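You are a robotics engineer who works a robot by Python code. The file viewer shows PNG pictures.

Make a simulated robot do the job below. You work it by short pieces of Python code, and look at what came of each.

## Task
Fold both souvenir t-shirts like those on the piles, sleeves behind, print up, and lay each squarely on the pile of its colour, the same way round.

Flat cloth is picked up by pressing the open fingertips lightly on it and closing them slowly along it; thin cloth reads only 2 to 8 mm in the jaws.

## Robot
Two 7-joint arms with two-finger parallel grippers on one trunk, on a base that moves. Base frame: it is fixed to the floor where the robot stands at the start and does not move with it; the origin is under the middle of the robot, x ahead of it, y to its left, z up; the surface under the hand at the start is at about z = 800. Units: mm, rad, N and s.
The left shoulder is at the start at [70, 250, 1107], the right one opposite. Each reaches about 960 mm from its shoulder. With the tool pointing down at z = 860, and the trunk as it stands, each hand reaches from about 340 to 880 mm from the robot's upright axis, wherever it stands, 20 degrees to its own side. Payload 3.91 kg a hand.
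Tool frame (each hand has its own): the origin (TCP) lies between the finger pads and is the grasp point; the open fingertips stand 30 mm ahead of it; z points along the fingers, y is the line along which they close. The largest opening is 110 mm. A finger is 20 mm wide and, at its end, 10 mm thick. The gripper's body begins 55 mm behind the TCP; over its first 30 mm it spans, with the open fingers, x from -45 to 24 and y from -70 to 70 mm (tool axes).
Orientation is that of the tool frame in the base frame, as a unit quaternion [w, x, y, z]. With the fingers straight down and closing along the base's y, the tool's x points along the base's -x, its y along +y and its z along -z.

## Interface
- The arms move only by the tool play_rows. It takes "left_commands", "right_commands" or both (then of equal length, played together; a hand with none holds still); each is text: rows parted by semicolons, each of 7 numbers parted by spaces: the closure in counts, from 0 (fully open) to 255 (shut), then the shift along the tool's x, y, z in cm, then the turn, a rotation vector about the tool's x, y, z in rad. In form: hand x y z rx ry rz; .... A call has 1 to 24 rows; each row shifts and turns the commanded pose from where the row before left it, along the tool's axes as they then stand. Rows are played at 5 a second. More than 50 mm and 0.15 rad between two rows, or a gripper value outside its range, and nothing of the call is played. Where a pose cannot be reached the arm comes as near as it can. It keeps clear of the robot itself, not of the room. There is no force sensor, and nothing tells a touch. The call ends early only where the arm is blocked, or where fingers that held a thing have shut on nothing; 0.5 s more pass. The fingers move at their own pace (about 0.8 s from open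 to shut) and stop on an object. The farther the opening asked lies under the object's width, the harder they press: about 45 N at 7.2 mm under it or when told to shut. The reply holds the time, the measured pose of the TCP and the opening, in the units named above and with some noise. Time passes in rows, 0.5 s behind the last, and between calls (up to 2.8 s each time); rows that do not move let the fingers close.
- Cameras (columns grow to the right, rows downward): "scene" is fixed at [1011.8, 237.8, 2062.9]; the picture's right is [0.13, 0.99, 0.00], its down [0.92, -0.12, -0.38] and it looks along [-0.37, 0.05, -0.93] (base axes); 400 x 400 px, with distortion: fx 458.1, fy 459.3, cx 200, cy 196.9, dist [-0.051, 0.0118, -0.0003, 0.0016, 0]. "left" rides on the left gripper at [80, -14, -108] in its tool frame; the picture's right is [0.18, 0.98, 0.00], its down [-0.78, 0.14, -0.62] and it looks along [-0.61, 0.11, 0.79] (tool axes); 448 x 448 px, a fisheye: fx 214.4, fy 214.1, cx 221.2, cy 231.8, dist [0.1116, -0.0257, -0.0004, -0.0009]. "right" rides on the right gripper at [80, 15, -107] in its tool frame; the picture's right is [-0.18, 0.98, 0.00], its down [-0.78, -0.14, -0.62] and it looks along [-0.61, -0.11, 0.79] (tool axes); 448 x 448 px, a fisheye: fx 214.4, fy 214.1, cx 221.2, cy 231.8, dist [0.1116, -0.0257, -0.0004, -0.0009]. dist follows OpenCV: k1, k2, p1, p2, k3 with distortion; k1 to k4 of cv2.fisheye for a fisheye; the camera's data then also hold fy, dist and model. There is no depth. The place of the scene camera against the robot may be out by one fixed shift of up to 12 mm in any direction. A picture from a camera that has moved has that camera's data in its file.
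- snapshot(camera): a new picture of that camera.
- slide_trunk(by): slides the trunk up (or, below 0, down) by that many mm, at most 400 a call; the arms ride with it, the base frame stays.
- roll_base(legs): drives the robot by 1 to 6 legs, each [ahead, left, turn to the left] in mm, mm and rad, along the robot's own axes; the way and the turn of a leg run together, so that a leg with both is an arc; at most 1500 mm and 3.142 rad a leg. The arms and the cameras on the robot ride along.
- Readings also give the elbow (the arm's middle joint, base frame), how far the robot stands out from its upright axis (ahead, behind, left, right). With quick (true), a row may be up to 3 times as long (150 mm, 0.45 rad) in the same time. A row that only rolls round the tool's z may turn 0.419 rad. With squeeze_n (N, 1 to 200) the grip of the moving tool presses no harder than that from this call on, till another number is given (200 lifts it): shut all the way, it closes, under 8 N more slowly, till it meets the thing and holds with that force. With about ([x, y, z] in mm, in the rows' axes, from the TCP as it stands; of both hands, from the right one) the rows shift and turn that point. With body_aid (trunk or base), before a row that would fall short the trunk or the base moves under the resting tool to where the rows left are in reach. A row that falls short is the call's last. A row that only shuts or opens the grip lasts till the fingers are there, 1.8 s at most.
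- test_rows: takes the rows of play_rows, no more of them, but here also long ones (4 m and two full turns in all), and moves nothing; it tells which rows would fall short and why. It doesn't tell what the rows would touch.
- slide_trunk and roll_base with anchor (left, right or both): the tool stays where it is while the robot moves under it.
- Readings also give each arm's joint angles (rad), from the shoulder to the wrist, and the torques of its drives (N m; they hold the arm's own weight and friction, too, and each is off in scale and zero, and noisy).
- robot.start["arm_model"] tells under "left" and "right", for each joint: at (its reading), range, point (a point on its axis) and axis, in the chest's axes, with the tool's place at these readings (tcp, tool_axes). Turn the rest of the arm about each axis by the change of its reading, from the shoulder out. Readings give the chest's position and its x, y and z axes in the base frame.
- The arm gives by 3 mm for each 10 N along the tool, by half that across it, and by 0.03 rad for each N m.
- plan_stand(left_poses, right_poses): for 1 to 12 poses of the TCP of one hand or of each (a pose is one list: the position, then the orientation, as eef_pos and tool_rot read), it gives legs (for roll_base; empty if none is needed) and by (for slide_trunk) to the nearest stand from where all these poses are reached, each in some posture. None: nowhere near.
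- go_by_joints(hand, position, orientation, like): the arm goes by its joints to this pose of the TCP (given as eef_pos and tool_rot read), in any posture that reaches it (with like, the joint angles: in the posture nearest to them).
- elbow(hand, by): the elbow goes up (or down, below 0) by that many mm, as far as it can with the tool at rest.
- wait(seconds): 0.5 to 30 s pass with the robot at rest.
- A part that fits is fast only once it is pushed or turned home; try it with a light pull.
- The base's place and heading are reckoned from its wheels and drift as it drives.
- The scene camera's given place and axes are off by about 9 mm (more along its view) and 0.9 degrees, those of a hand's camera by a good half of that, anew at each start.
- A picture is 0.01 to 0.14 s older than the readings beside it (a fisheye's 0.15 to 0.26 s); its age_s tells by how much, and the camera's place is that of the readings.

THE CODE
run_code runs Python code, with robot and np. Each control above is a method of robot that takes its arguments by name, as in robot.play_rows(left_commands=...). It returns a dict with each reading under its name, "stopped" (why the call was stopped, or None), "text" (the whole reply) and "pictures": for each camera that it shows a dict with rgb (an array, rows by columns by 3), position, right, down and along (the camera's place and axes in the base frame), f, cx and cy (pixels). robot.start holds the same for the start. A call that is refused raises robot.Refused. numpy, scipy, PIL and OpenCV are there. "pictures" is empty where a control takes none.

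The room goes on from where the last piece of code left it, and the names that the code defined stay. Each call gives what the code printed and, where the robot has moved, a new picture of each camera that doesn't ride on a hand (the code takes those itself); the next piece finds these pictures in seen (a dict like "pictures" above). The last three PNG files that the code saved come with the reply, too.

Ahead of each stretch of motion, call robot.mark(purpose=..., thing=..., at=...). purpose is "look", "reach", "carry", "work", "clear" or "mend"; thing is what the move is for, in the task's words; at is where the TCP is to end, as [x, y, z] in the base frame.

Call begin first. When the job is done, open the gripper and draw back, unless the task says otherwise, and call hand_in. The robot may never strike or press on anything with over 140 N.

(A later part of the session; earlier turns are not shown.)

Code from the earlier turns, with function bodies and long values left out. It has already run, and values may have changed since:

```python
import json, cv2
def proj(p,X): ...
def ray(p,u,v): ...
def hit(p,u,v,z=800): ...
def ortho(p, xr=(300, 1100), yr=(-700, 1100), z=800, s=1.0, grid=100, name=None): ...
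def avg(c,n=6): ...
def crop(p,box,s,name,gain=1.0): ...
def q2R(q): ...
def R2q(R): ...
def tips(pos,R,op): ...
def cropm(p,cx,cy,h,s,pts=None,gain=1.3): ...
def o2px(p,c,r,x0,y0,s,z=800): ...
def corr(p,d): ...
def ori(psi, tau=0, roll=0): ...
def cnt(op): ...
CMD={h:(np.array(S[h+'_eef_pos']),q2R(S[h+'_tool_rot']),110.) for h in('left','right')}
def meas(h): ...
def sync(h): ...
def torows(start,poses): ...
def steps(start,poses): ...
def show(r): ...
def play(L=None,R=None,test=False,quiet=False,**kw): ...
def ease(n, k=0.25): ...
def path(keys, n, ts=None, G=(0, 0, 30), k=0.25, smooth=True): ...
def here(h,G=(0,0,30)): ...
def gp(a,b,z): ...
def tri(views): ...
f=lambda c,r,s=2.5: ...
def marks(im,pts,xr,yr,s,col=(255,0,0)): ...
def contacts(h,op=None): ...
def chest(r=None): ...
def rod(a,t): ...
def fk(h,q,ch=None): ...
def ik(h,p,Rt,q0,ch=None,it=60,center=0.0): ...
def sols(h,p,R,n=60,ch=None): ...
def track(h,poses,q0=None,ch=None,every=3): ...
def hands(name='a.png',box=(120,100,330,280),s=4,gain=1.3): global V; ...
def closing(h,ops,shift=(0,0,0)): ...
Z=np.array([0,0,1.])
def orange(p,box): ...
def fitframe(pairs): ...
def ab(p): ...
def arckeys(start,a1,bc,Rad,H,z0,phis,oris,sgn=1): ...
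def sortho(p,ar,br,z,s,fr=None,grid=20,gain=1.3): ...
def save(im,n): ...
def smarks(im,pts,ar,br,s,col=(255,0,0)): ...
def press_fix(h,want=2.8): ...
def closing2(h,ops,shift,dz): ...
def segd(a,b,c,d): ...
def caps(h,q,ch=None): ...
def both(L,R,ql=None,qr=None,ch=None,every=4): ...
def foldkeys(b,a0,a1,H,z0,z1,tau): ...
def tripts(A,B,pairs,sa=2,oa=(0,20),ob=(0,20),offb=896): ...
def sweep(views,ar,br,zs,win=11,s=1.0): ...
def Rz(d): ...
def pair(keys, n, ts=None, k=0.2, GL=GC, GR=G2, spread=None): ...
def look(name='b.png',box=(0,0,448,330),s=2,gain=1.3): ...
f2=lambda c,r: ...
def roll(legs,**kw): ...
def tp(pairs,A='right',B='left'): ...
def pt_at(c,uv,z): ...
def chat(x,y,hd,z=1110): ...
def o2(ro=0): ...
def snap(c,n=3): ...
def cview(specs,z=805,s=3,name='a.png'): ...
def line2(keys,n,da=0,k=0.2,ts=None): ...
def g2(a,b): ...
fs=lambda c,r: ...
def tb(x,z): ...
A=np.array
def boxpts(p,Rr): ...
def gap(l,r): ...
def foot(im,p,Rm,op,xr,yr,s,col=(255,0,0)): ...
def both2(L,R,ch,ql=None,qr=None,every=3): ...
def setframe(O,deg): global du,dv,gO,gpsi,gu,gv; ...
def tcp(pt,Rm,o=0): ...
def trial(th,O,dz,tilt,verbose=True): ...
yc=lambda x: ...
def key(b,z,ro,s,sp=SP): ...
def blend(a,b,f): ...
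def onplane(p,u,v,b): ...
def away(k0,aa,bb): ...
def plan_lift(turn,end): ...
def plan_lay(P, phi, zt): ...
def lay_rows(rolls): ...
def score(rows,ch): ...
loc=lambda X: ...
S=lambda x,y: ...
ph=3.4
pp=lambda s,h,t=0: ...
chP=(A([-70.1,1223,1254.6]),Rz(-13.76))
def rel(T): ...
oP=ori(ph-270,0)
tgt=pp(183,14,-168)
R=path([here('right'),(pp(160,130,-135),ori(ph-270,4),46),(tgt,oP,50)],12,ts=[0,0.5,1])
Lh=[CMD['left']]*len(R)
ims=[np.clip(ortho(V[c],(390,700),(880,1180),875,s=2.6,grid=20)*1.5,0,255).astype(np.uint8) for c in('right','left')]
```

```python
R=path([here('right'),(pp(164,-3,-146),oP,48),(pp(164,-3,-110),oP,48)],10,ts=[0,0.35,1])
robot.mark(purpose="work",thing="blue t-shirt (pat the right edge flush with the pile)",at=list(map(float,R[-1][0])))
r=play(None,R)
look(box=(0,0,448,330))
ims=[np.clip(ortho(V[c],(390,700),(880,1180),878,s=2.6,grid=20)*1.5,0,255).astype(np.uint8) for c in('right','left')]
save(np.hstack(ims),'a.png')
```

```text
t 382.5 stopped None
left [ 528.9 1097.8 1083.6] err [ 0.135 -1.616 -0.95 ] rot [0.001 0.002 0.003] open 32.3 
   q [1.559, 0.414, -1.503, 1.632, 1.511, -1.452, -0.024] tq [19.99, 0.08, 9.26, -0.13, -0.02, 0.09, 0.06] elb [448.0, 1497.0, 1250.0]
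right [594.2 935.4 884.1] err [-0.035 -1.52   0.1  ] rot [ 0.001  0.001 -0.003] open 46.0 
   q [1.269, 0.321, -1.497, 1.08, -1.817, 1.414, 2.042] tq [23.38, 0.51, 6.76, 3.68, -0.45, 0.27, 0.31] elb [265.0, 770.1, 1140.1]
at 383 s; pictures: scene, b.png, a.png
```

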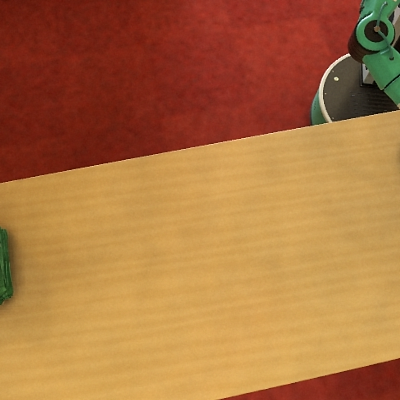

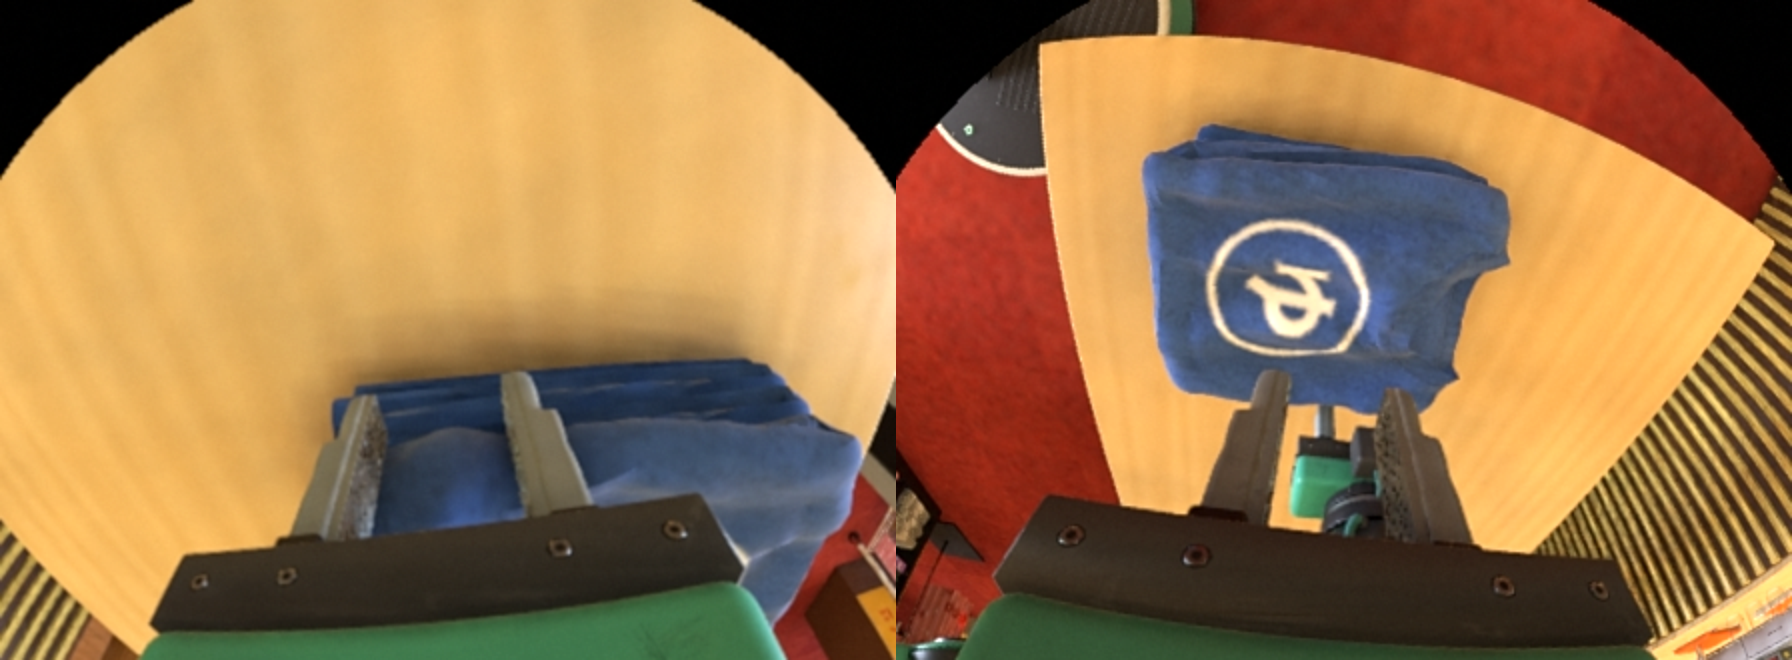

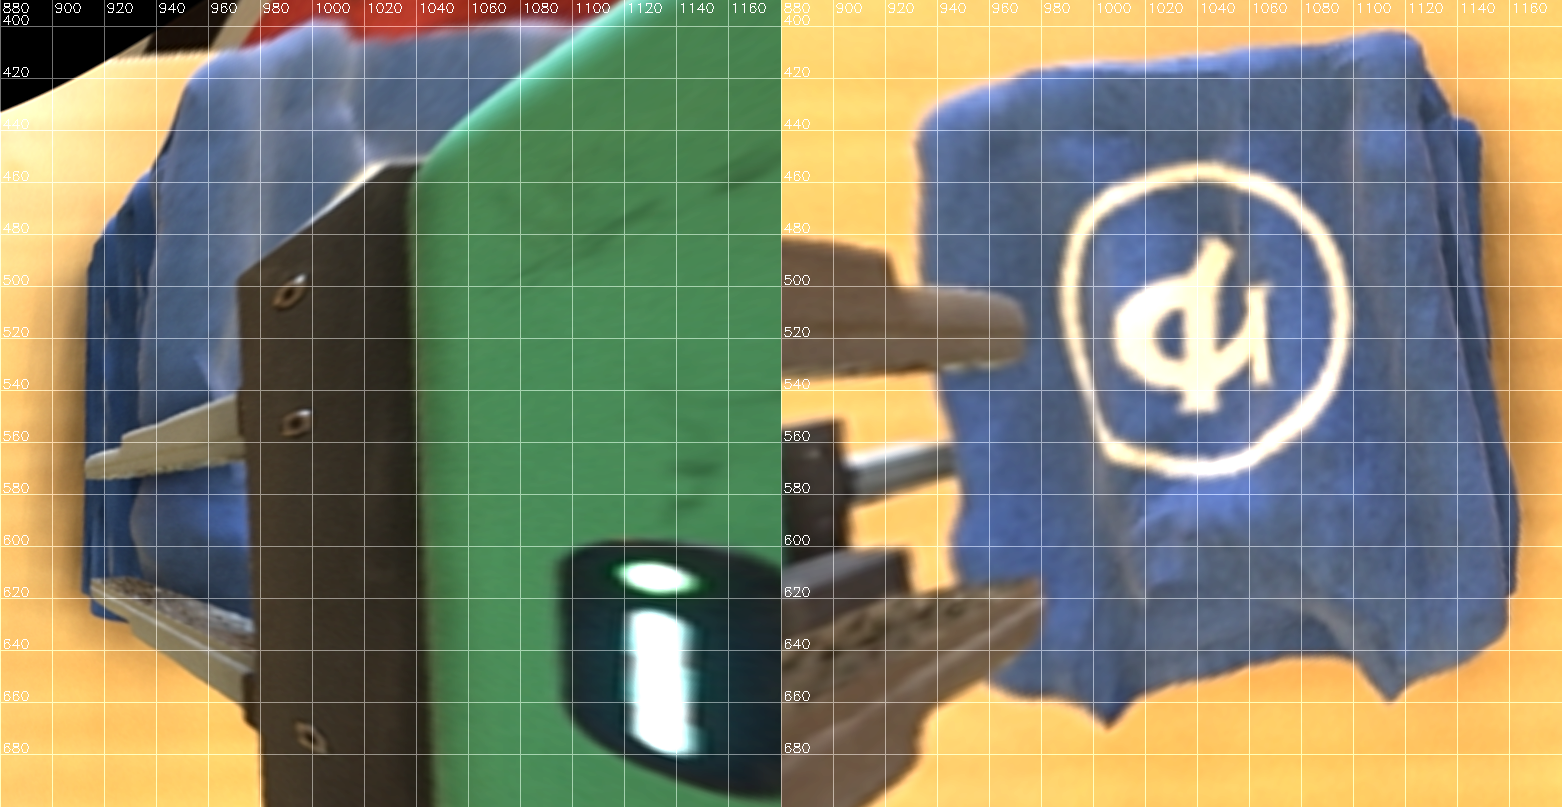

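```python
R=path([here('right'),(pp(163,2,-138),oP,48),(pp(150,90,-150),ori(ph-270,5),54),(pp(115,205,-85),ori(ph-270,10),60)],14,ts=[0,0.25,0.55,1])
robot.mark(purpose="clear",thing="blue t-shirt on its pile",at=list(map(float,R[-1][0])))
r=play(None,R)
look(box=(0,0,448,330))
ims=[]
for c in('right','left'):
    im=np.ascontiguousarray(np.clip(ortho(V[c],(390,700),(900,1190),878,s=2.6,grid=20)*1.5,0,255).astype(np.uint8))
    pts=[pp(0,0,-95),pp(0,0,93),pp(218,0,97),pp(236,0,55),pp(236,0,-55),pp(220,0,-97)]
    cv2.polylines(im,[np.array([[(q[1]-900)*2.6,(q[0]-390)*2.6] for q in pts]).astype(np.int32)],True,(255,0,0),1); ims.append(im)
save(np.hstack(ims),'a.png')
```

```text
t 385.9 stopped None
left [ 529.  1097.7 1083.6] err [ 0.235 -1.716 -0.95 ] rot [0.001 0.002 0.003] open 32.3 
   q [1.555, 0.414, -1.504, 1.632, 1.508, -1.449, -0.024] tq [20.2, -1.11, 9.58, -0.05, 0.06, 0.05, 0.1] elb [448.2, 1497.0, 1251.0]
right [ 544.3  951.5 1091.8] err [ 0.152 -2.27   0.256] rot [-0.004 -0.002 -0.003] open 58.9 
   q [1.463, 0.489, -1.33, 1.421, -1.559, 1.639, 2.199] tq [22.22, 0.03, 9.44, 2.17, -0.45, 0.13, 0.23] elb [242.0, 710.0, 1222.2]
at 386 s; pictures: scene, b.png, a.png
```

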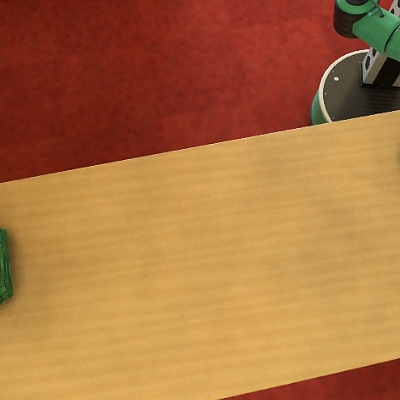

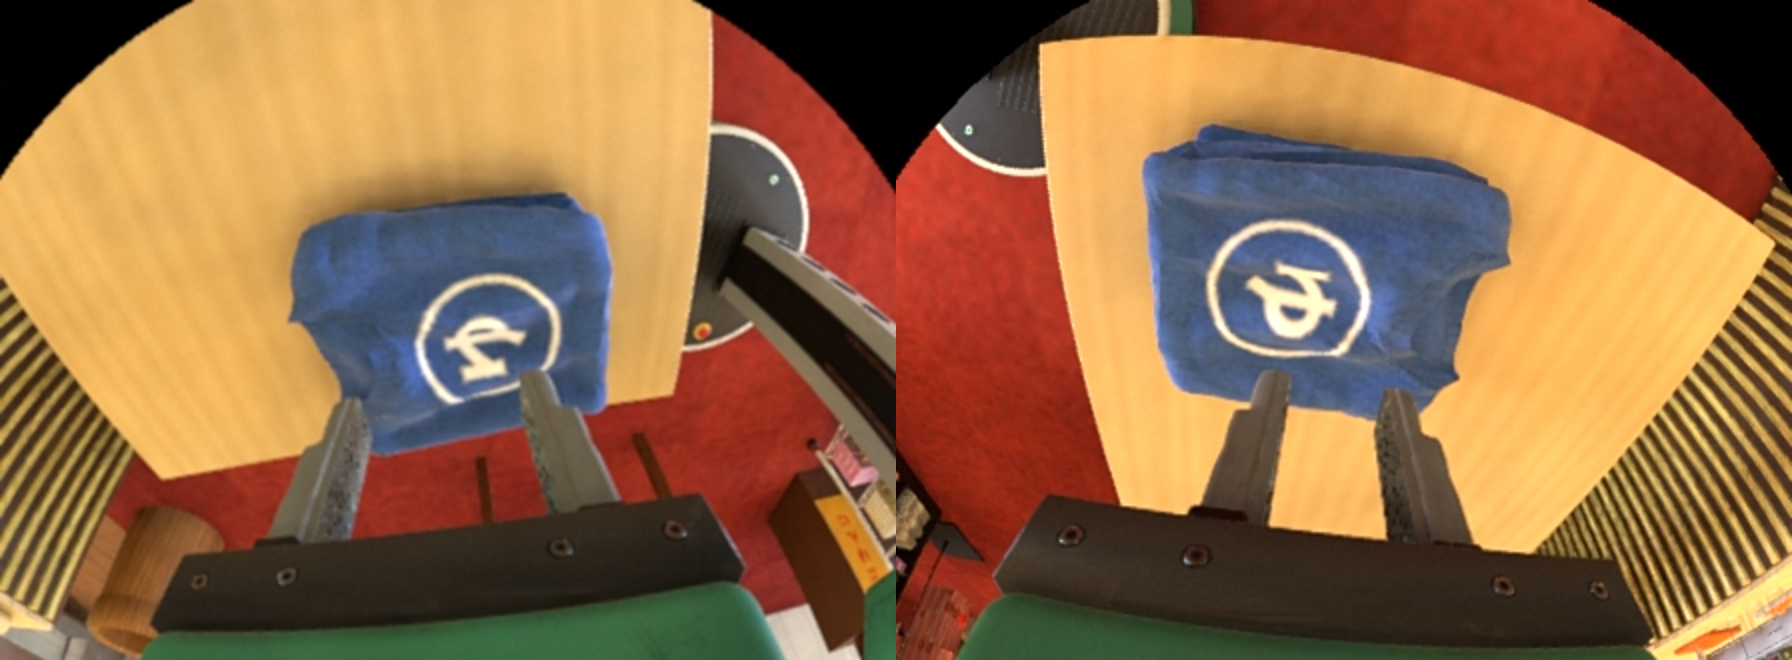

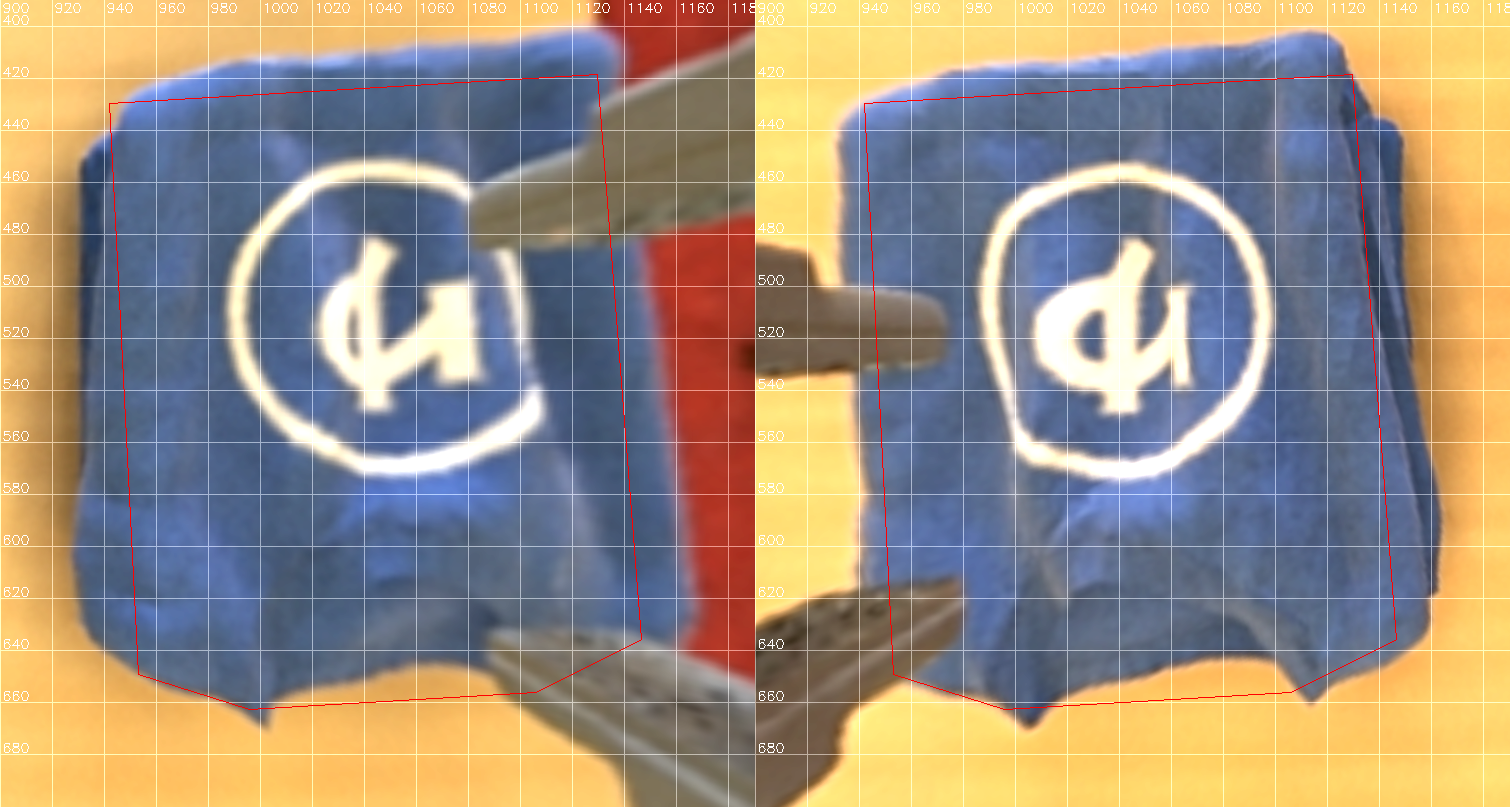

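```python
l0=here('left'); r0=here('right')
L=path([l0,(A([430,1230,1090.]),ori(-90,4),110)],11)
R=path([r0,(A([420,900,1090.]),ori(-255,4),110)],11)
both2(L,R,chP,every=5); print(steps(CMD['left'],L),steps(CMD['right'],R))
robot.mark(purpose="clear",thing="both hands, away from the piles",at=list(map(float,L[-1][0])))
r=play(L,R)
look(box=(0,0,448,400))
s_=snap('scene',6); crop(s_,(0,190,90,340),6,'c.png',1.5)
```

```text
0 [ 1.56  0.42 -1.52  1.64  1.52 -1.44 -0.03] [ 1.49  0.5  -1.39  1.42 -1.52  1.61  2.19] [0.0, 0.0] 91 ('wrist', 'body') [ 450. 1501. 1254.] [ 242.  707. 1231.]
5 [ 1.64  0.59 -1.56  1.88  1.62 -1.48  0.  ] [ 1.65  0.66 -1.58  1.66 -1.41  1.54  2.16] [0.0, 0.0] 175 ('wrist', 'body') [ 436. 1564. 1281.] [ 197.  661. 1282.]
10 [ 1.72  0.72 -1.6   2.06  1.71 -1.51  0.01] [ 1.77  0.78 -1.69  1.84 -1.37  1.52  2.11] [0.0, 0.0] 243 ('wrist', 'body') [ 414. 1616. 1304.] [ 154.  632. 1310.]
[18.685  0.017] [15.32   0.025]
t 389.3 stopped None
left [ 429.6 1228.8 1119.8] err [-0.4   -3.293 -0.127] rot [ 0.002 -0.003  0.   ] open 109.8 
   q [1.62, 0.712, -1.466, 2.068, 1.658, -1.604, 0.031] tq [16.53, -0.62, 8.07, -1.3, 0.03, -0.05, 0.09] elb [415.9, 1611.1, 1272.0]
right [ 420.8  895.7 1120.1] err [ 0.258 -2.279  0.173] rot [-0.     0.004 -0.002] open 107.9 
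   q [1.485, 0.773, -1.307, 1.847, -1.517, 1.745, 2.145] tq [17.75, 0.87, 8.53, 1.17, -0.55, 0.23, 0.27] elb [159.0, 633.1, 1235.0]
at 389 s; pictures: scene, b.png, c.png
```

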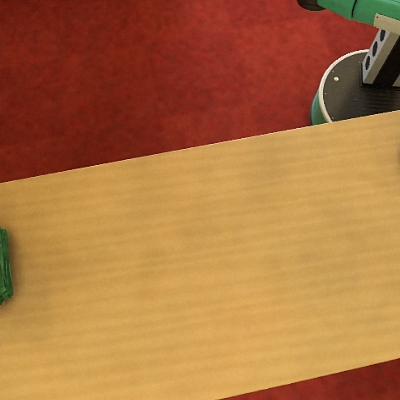

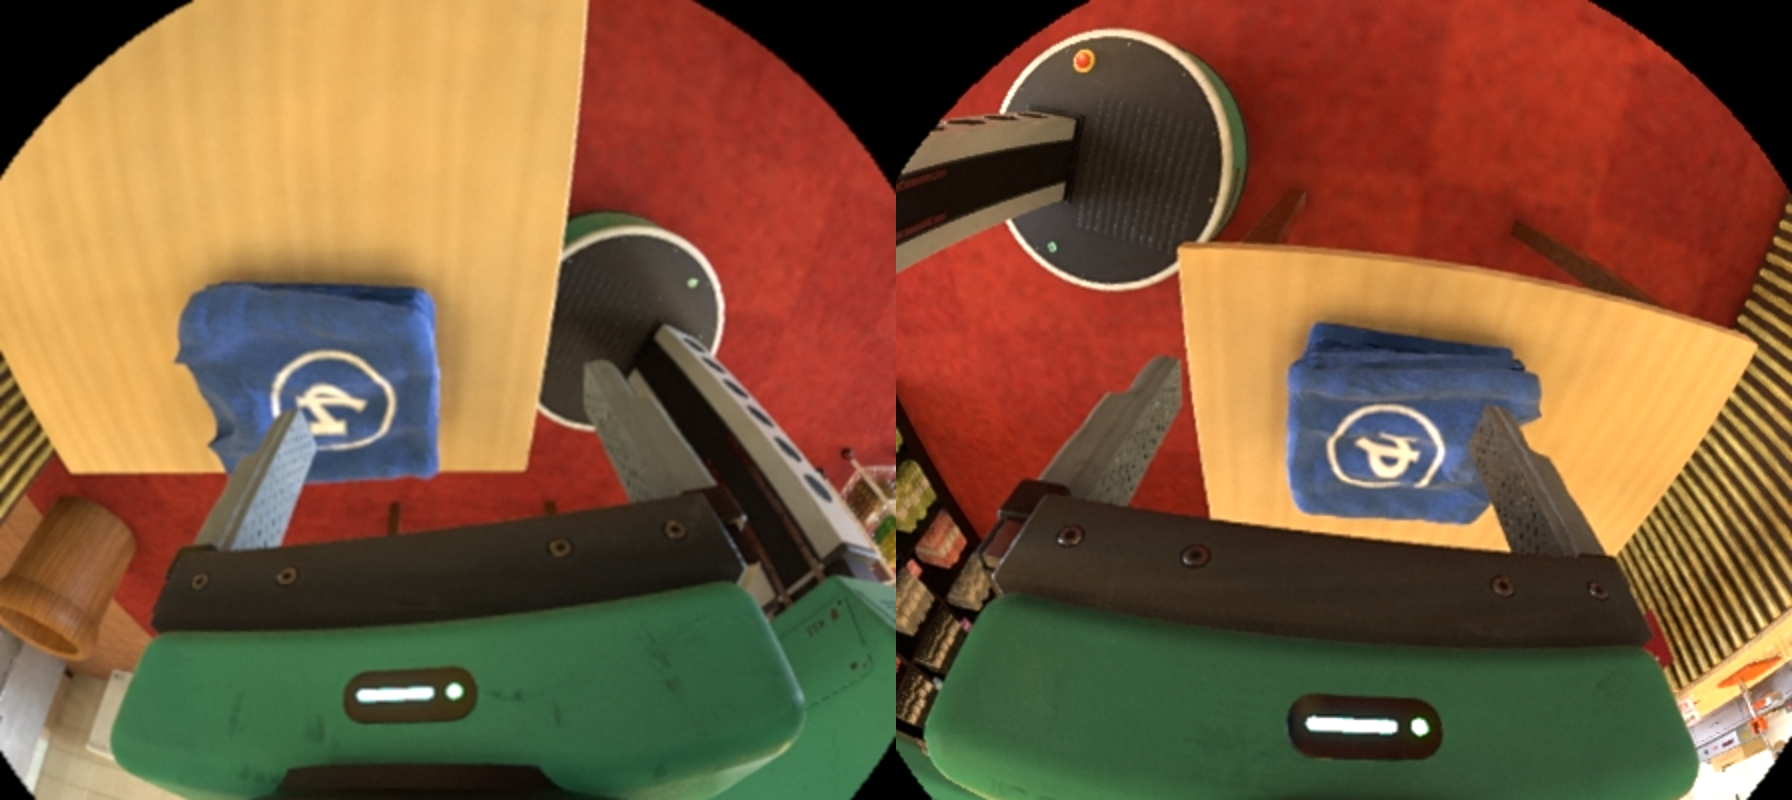

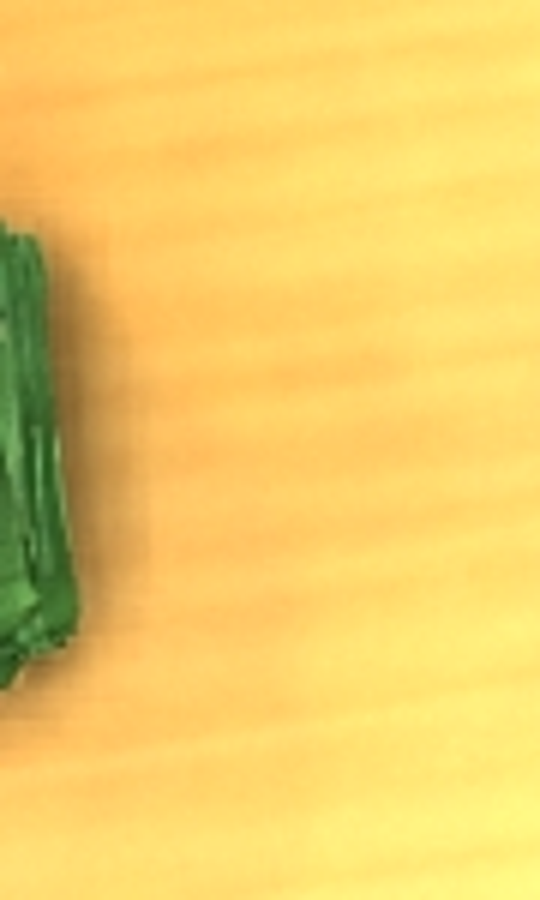

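Request:
hand_in()

```text
Handed in.
```

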